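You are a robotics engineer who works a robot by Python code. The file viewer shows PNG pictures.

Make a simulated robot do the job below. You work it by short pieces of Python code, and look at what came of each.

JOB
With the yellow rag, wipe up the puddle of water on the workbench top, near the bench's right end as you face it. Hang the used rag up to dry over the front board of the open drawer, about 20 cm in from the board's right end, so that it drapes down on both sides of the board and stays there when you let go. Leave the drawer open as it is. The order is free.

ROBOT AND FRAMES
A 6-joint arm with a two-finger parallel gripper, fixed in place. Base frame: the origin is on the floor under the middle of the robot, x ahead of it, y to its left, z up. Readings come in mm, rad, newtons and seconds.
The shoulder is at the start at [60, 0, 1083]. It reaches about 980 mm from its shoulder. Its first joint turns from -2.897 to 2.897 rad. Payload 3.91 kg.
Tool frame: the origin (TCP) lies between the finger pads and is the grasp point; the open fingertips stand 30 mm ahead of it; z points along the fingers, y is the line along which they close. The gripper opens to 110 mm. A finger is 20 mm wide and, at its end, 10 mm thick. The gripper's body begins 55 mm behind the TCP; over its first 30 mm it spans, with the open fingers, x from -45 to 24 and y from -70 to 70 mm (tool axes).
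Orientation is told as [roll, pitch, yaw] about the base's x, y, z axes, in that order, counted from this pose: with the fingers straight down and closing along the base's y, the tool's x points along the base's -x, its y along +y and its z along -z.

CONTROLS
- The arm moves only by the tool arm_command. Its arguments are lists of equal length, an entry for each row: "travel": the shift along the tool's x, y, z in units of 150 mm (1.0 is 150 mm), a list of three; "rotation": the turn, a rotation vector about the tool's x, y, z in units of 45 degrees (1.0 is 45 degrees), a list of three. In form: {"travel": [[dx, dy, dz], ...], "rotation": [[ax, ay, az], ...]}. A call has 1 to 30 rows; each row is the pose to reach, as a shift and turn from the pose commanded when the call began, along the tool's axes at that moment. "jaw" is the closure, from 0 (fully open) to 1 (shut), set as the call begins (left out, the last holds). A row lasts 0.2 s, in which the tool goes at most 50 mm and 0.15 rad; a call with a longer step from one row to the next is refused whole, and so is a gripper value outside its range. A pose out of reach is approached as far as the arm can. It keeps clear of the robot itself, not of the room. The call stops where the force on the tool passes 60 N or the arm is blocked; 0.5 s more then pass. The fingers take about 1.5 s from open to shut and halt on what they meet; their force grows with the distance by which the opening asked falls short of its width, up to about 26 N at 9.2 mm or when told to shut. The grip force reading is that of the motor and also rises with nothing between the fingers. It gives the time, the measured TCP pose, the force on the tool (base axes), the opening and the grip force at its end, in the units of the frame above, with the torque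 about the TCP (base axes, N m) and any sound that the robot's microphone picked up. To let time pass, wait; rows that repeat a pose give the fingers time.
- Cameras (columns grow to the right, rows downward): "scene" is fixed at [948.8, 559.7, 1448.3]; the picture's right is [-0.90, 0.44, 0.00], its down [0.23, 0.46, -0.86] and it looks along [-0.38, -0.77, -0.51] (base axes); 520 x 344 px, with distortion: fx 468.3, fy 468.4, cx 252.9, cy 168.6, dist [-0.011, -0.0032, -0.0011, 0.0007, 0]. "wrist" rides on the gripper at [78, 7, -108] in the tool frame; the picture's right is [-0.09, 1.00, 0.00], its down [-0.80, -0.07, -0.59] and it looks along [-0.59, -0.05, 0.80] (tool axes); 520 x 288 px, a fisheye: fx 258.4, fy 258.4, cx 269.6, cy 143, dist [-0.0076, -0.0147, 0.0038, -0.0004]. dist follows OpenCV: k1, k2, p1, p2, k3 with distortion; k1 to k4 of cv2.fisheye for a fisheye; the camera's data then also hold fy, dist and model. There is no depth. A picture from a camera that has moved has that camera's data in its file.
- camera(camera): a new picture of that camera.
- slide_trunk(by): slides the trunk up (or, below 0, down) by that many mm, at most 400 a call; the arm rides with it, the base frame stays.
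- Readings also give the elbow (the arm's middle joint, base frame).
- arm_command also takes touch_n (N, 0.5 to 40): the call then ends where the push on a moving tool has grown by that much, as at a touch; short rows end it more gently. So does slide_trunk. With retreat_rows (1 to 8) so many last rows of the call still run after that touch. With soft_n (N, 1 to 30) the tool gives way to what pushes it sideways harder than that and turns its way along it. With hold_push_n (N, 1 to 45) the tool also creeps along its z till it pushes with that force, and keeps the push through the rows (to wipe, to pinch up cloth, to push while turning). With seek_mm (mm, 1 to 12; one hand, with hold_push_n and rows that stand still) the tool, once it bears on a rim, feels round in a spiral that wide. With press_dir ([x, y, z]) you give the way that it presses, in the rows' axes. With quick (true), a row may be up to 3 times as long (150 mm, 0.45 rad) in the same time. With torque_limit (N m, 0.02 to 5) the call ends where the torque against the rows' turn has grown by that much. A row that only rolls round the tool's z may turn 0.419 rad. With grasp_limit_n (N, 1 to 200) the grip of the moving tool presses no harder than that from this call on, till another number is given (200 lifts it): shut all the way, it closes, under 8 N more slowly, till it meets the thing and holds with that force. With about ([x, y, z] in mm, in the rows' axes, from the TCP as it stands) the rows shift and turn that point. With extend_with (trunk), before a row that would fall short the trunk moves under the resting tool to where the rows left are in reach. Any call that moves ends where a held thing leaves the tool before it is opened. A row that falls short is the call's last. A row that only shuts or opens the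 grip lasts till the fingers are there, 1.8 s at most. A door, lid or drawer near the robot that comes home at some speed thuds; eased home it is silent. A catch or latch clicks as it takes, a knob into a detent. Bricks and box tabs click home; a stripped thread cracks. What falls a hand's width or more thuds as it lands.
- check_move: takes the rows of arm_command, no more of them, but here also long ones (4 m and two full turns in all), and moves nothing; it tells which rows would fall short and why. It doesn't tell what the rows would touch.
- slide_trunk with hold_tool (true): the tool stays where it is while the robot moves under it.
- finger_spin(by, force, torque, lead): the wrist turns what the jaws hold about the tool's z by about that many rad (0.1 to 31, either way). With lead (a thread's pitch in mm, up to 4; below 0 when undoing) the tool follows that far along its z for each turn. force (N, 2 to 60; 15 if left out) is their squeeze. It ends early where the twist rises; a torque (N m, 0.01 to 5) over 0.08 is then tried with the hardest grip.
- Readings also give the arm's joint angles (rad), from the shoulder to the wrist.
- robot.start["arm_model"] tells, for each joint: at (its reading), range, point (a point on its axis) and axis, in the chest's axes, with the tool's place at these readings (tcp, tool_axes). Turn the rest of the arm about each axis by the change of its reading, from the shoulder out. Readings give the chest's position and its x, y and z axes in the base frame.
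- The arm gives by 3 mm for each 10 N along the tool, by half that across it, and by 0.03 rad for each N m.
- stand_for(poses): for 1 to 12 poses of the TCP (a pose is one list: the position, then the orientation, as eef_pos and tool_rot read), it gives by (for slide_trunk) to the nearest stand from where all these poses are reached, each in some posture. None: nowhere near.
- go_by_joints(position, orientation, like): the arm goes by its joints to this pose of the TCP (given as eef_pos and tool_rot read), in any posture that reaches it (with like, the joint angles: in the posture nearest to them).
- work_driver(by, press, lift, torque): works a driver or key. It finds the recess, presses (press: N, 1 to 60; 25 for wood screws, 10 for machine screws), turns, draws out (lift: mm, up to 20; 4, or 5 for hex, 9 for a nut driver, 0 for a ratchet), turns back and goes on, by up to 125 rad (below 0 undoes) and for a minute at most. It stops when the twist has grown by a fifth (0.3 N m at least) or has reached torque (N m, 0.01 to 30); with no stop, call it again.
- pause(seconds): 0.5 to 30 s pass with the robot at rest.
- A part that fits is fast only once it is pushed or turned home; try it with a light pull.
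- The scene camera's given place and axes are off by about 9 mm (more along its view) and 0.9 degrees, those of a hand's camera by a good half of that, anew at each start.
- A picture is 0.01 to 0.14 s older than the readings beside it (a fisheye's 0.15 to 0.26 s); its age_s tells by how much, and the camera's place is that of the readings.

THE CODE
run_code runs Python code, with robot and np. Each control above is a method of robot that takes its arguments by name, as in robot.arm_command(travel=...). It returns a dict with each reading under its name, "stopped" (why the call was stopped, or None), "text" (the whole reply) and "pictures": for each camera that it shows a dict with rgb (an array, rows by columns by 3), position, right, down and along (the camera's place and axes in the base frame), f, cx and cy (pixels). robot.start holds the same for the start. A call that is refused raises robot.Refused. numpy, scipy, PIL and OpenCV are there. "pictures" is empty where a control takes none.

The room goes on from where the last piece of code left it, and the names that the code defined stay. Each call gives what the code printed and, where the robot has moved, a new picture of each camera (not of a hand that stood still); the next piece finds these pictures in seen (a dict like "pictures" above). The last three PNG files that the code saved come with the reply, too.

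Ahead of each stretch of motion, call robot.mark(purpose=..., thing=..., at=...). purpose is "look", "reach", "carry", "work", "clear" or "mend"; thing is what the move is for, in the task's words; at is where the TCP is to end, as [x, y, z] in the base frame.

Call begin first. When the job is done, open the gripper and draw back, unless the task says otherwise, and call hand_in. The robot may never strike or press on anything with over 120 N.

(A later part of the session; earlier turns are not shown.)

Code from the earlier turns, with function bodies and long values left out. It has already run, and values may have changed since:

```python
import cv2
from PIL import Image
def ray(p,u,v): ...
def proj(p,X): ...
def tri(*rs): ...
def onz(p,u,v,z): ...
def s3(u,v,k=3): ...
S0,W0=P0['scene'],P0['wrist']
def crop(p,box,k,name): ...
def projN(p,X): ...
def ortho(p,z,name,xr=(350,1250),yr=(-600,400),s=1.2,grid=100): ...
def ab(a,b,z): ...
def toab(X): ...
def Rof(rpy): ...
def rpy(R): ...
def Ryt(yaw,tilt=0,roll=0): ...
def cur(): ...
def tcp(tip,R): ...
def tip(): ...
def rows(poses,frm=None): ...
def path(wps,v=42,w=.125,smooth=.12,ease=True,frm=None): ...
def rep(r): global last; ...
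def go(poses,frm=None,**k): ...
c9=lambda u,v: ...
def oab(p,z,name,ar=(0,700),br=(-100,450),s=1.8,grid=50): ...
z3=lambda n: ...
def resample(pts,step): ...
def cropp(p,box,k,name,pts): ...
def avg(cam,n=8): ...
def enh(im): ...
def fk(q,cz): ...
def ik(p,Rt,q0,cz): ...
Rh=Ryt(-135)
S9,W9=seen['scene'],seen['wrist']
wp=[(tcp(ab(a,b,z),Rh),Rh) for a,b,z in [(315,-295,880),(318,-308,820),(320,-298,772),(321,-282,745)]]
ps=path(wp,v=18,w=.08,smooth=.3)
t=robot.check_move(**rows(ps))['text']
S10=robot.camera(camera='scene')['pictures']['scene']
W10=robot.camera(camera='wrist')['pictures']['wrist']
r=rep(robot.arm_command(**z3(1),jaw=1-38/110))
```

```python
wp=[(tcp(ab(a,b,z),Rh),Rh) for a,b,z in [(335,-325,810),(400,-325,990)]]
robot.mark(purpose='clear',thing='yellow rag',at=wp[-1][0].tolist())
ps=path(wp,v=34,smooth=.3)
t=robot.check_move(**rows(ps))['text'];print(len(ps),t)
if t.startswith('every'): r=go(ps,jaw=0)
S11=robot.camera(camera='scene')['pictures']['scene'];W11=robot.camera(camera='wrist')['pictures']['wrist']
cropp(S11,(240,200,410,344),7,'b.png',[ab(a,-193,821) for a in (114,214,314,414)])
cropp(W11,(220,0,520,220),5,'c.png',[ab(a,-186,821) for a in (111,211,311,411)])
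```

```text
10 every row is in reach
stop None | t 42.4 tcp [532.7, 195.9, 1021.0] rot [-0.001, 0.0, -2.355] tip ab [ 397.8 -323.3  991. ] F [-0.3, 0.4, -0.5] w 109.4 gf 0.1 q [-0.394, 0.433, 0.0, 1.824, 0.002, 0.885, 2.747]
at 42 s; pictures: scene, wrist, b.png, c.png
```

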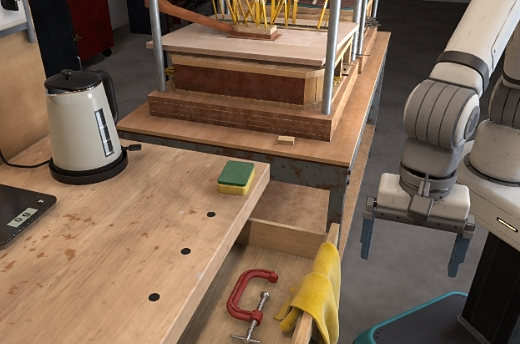

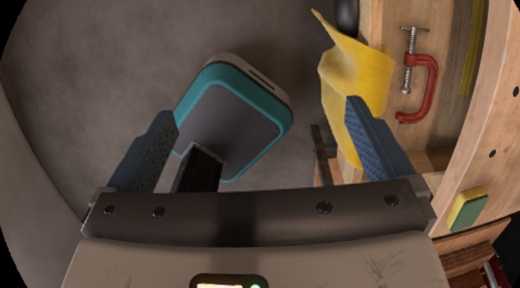

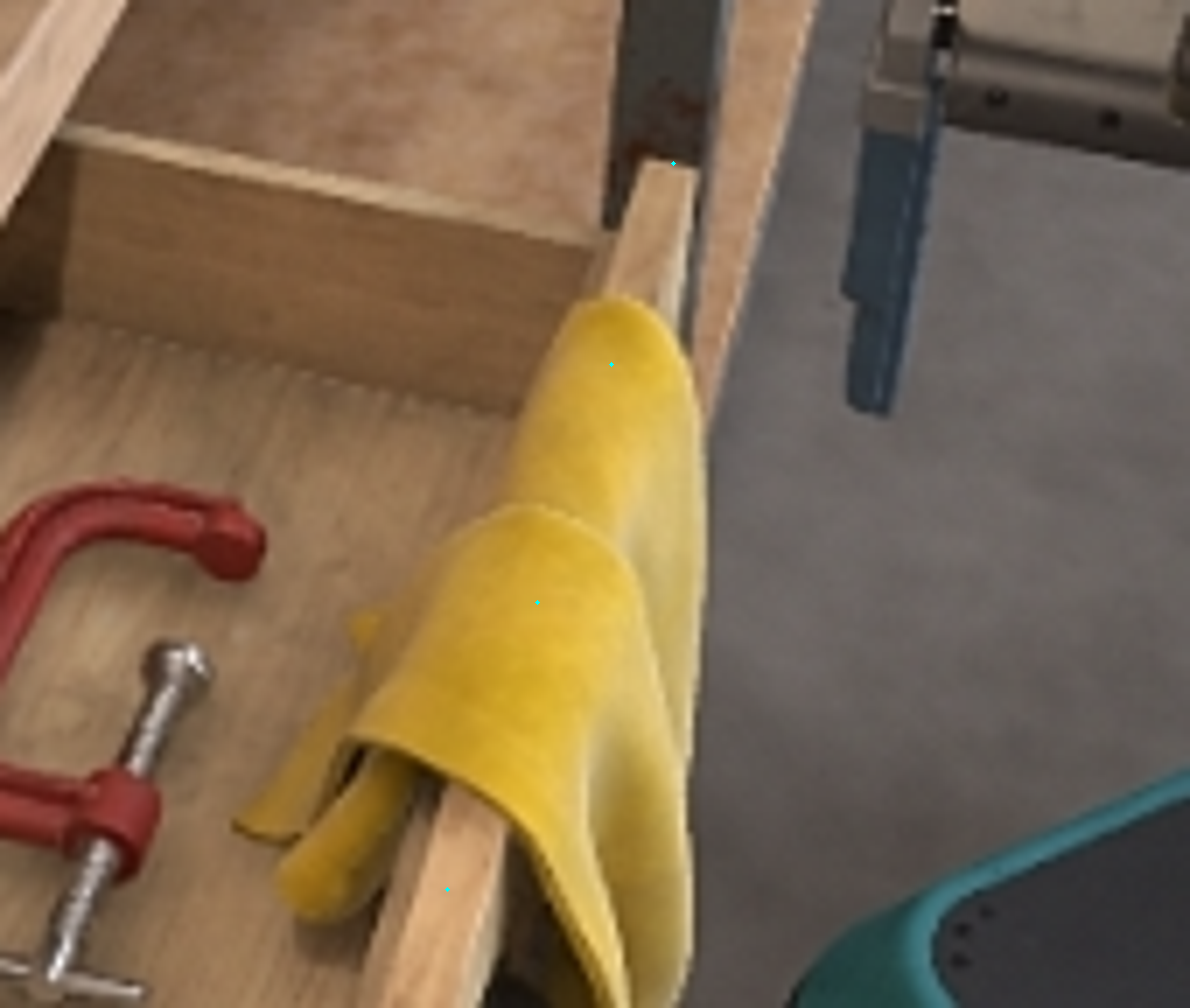

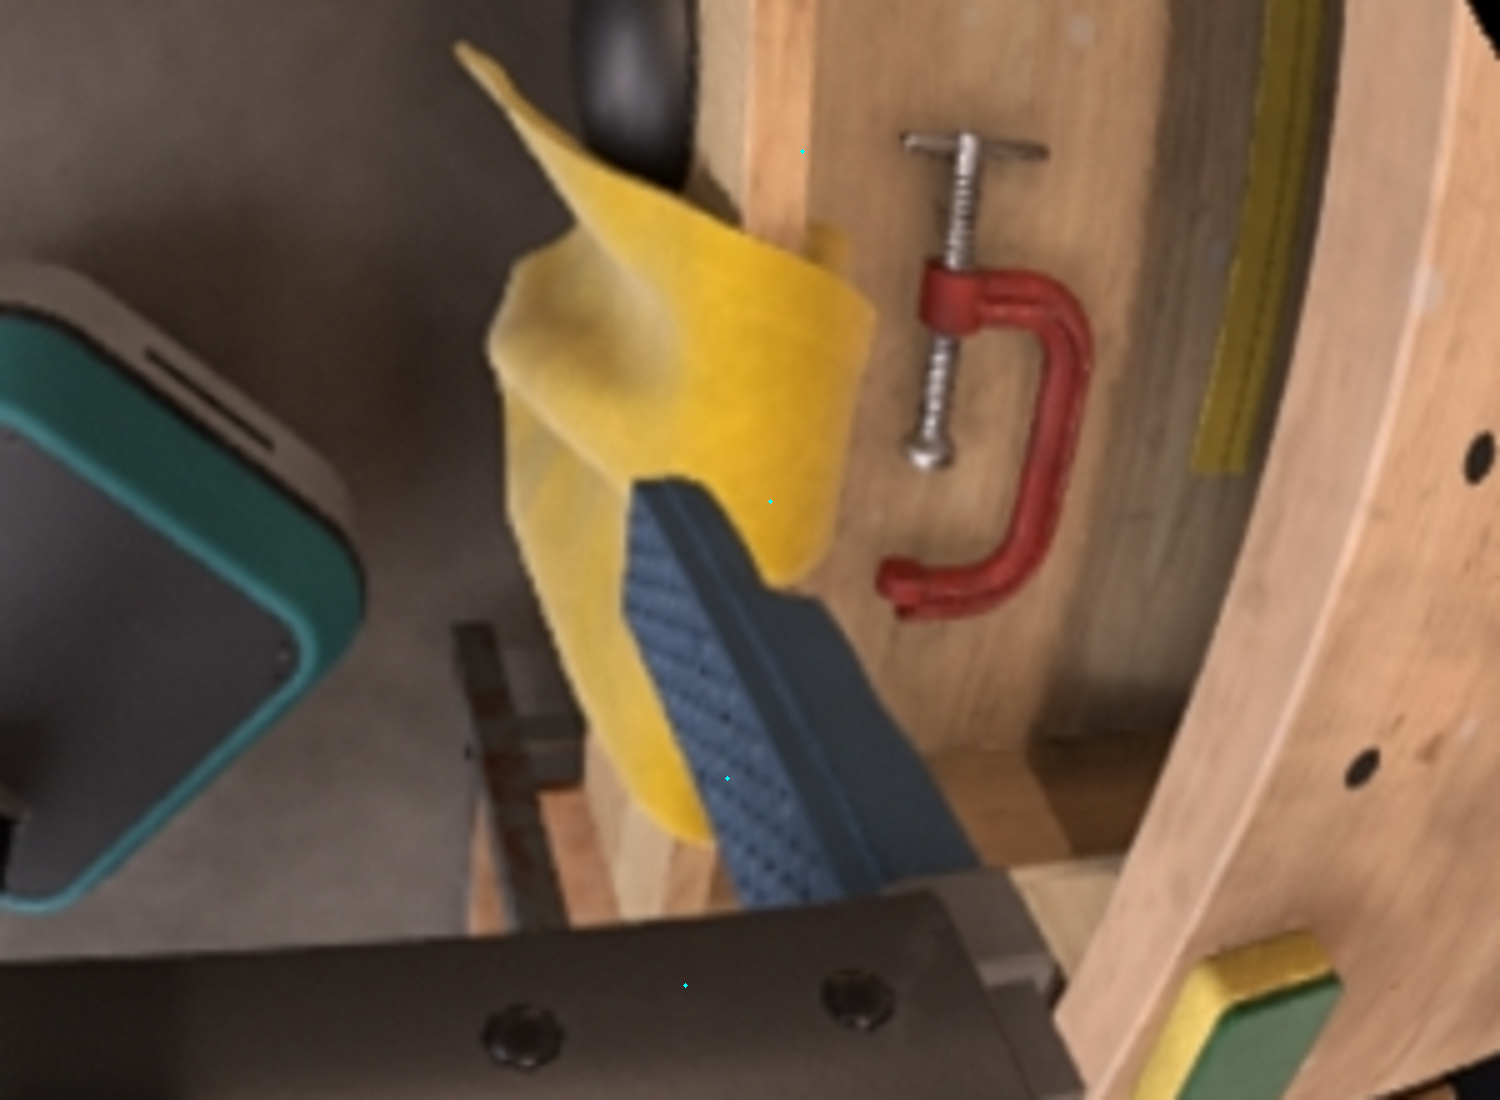

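```python
rep(robot.pause(seconds=5))
S12=robot.camera(camera='scene')['pictures']['scene'];W12=robot.camera(camera='wrist')['pictures']['wrist']
d=lambda p,q:np.clip(np.abs(p['rgb'].astype(int)-q['rgb'])*4,0,255).astype('u1')
Image.fromarray(cv2.resize(np.hstack([d(S11,S12),d(S0,S12)]),None,fx=1.7,fy=1.7)).save('a.png')
cropp(S12,(240,200,410,344),7,'b.png',[ab(a,-193,821) for a in (114,214,314,414)])
c5=lambda u,v:(220+(u+.5)/5-.5,(v+.5)/5-.5)
print('rag edges from right end',toab(onz(W11,*c5(775,243),826))[0]-111,toab(onz(W11,*c5(700,842),826))[0]-111)
```

```text
stop None | t 47.4 tcp [532.9, 197.7, 1019.8] rot [-0.001, 0.0, -2.355] tip ab [ 399.2 -324.5  989.8] F [0.1, 0.5, 0.4] w 109.4 gf 0.1 q [-0.394, 0.435, 0.0, 1.824, 0.002, 0.883, 2.745]
rag edges from right end 276.6888644384801 77.64579260180844
at 47 s; pictures: scene, wrist, a.png, b.png
```

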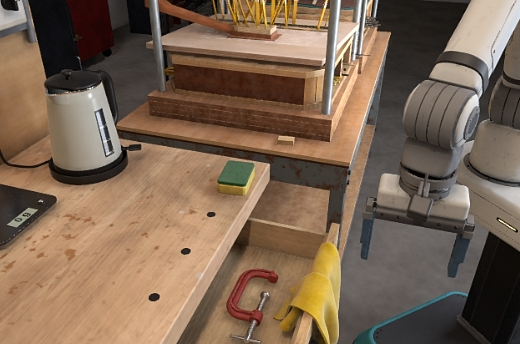

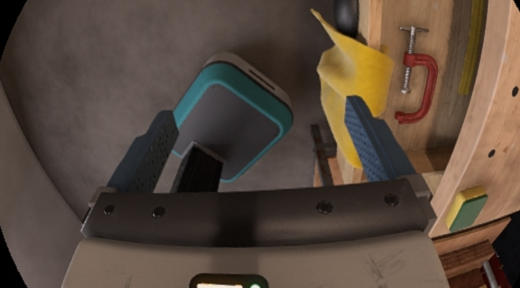

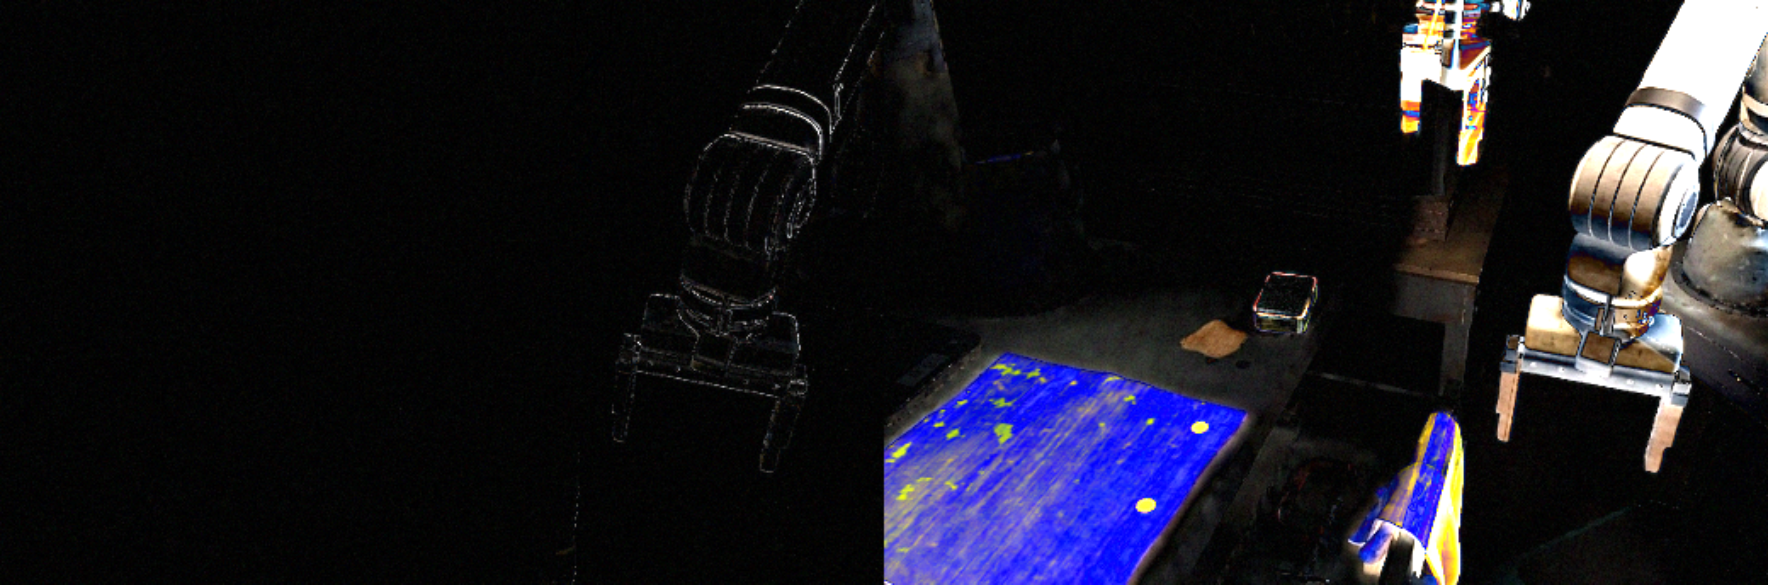

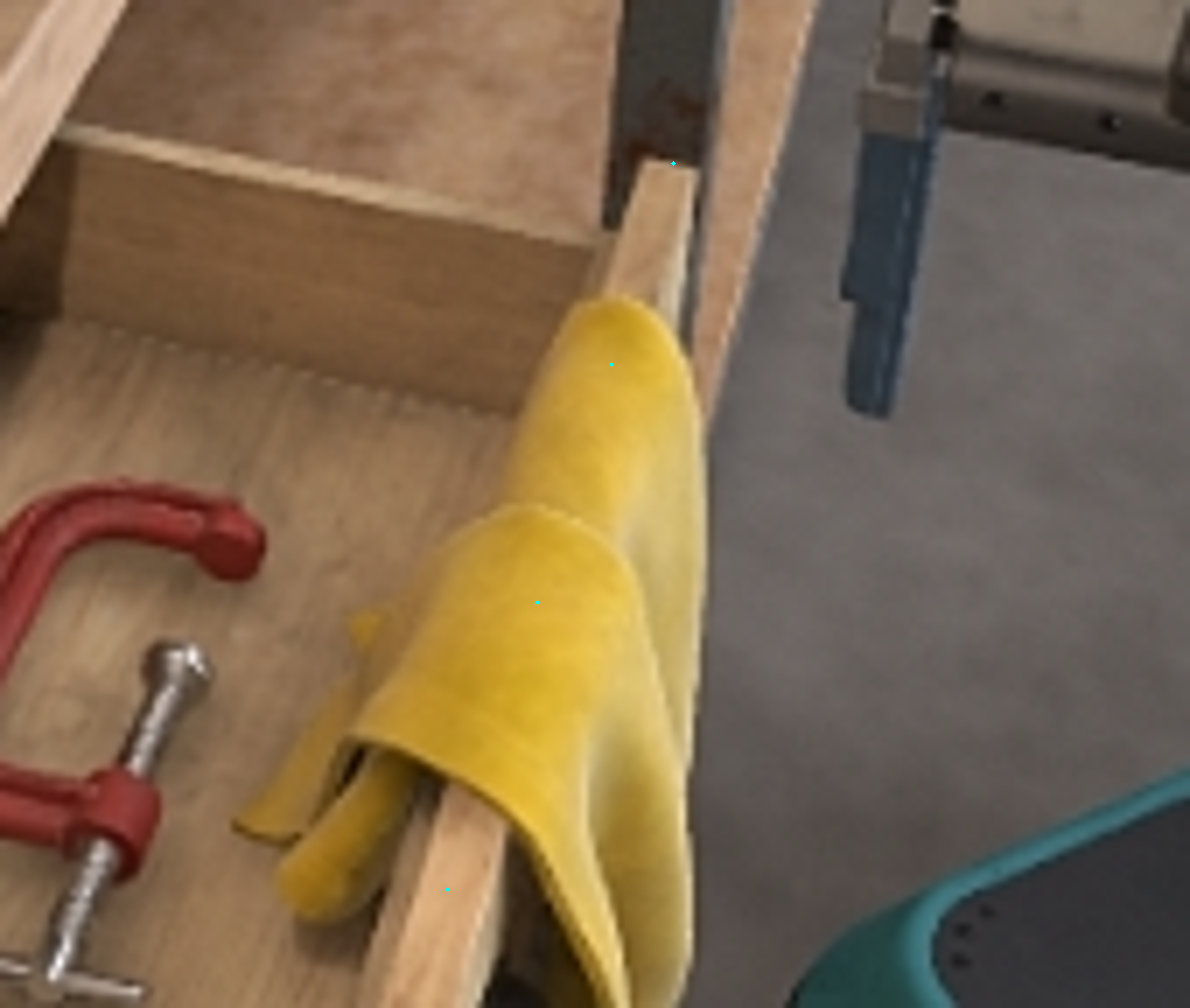

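Request:
hand_in()

```text
Handed in.
```

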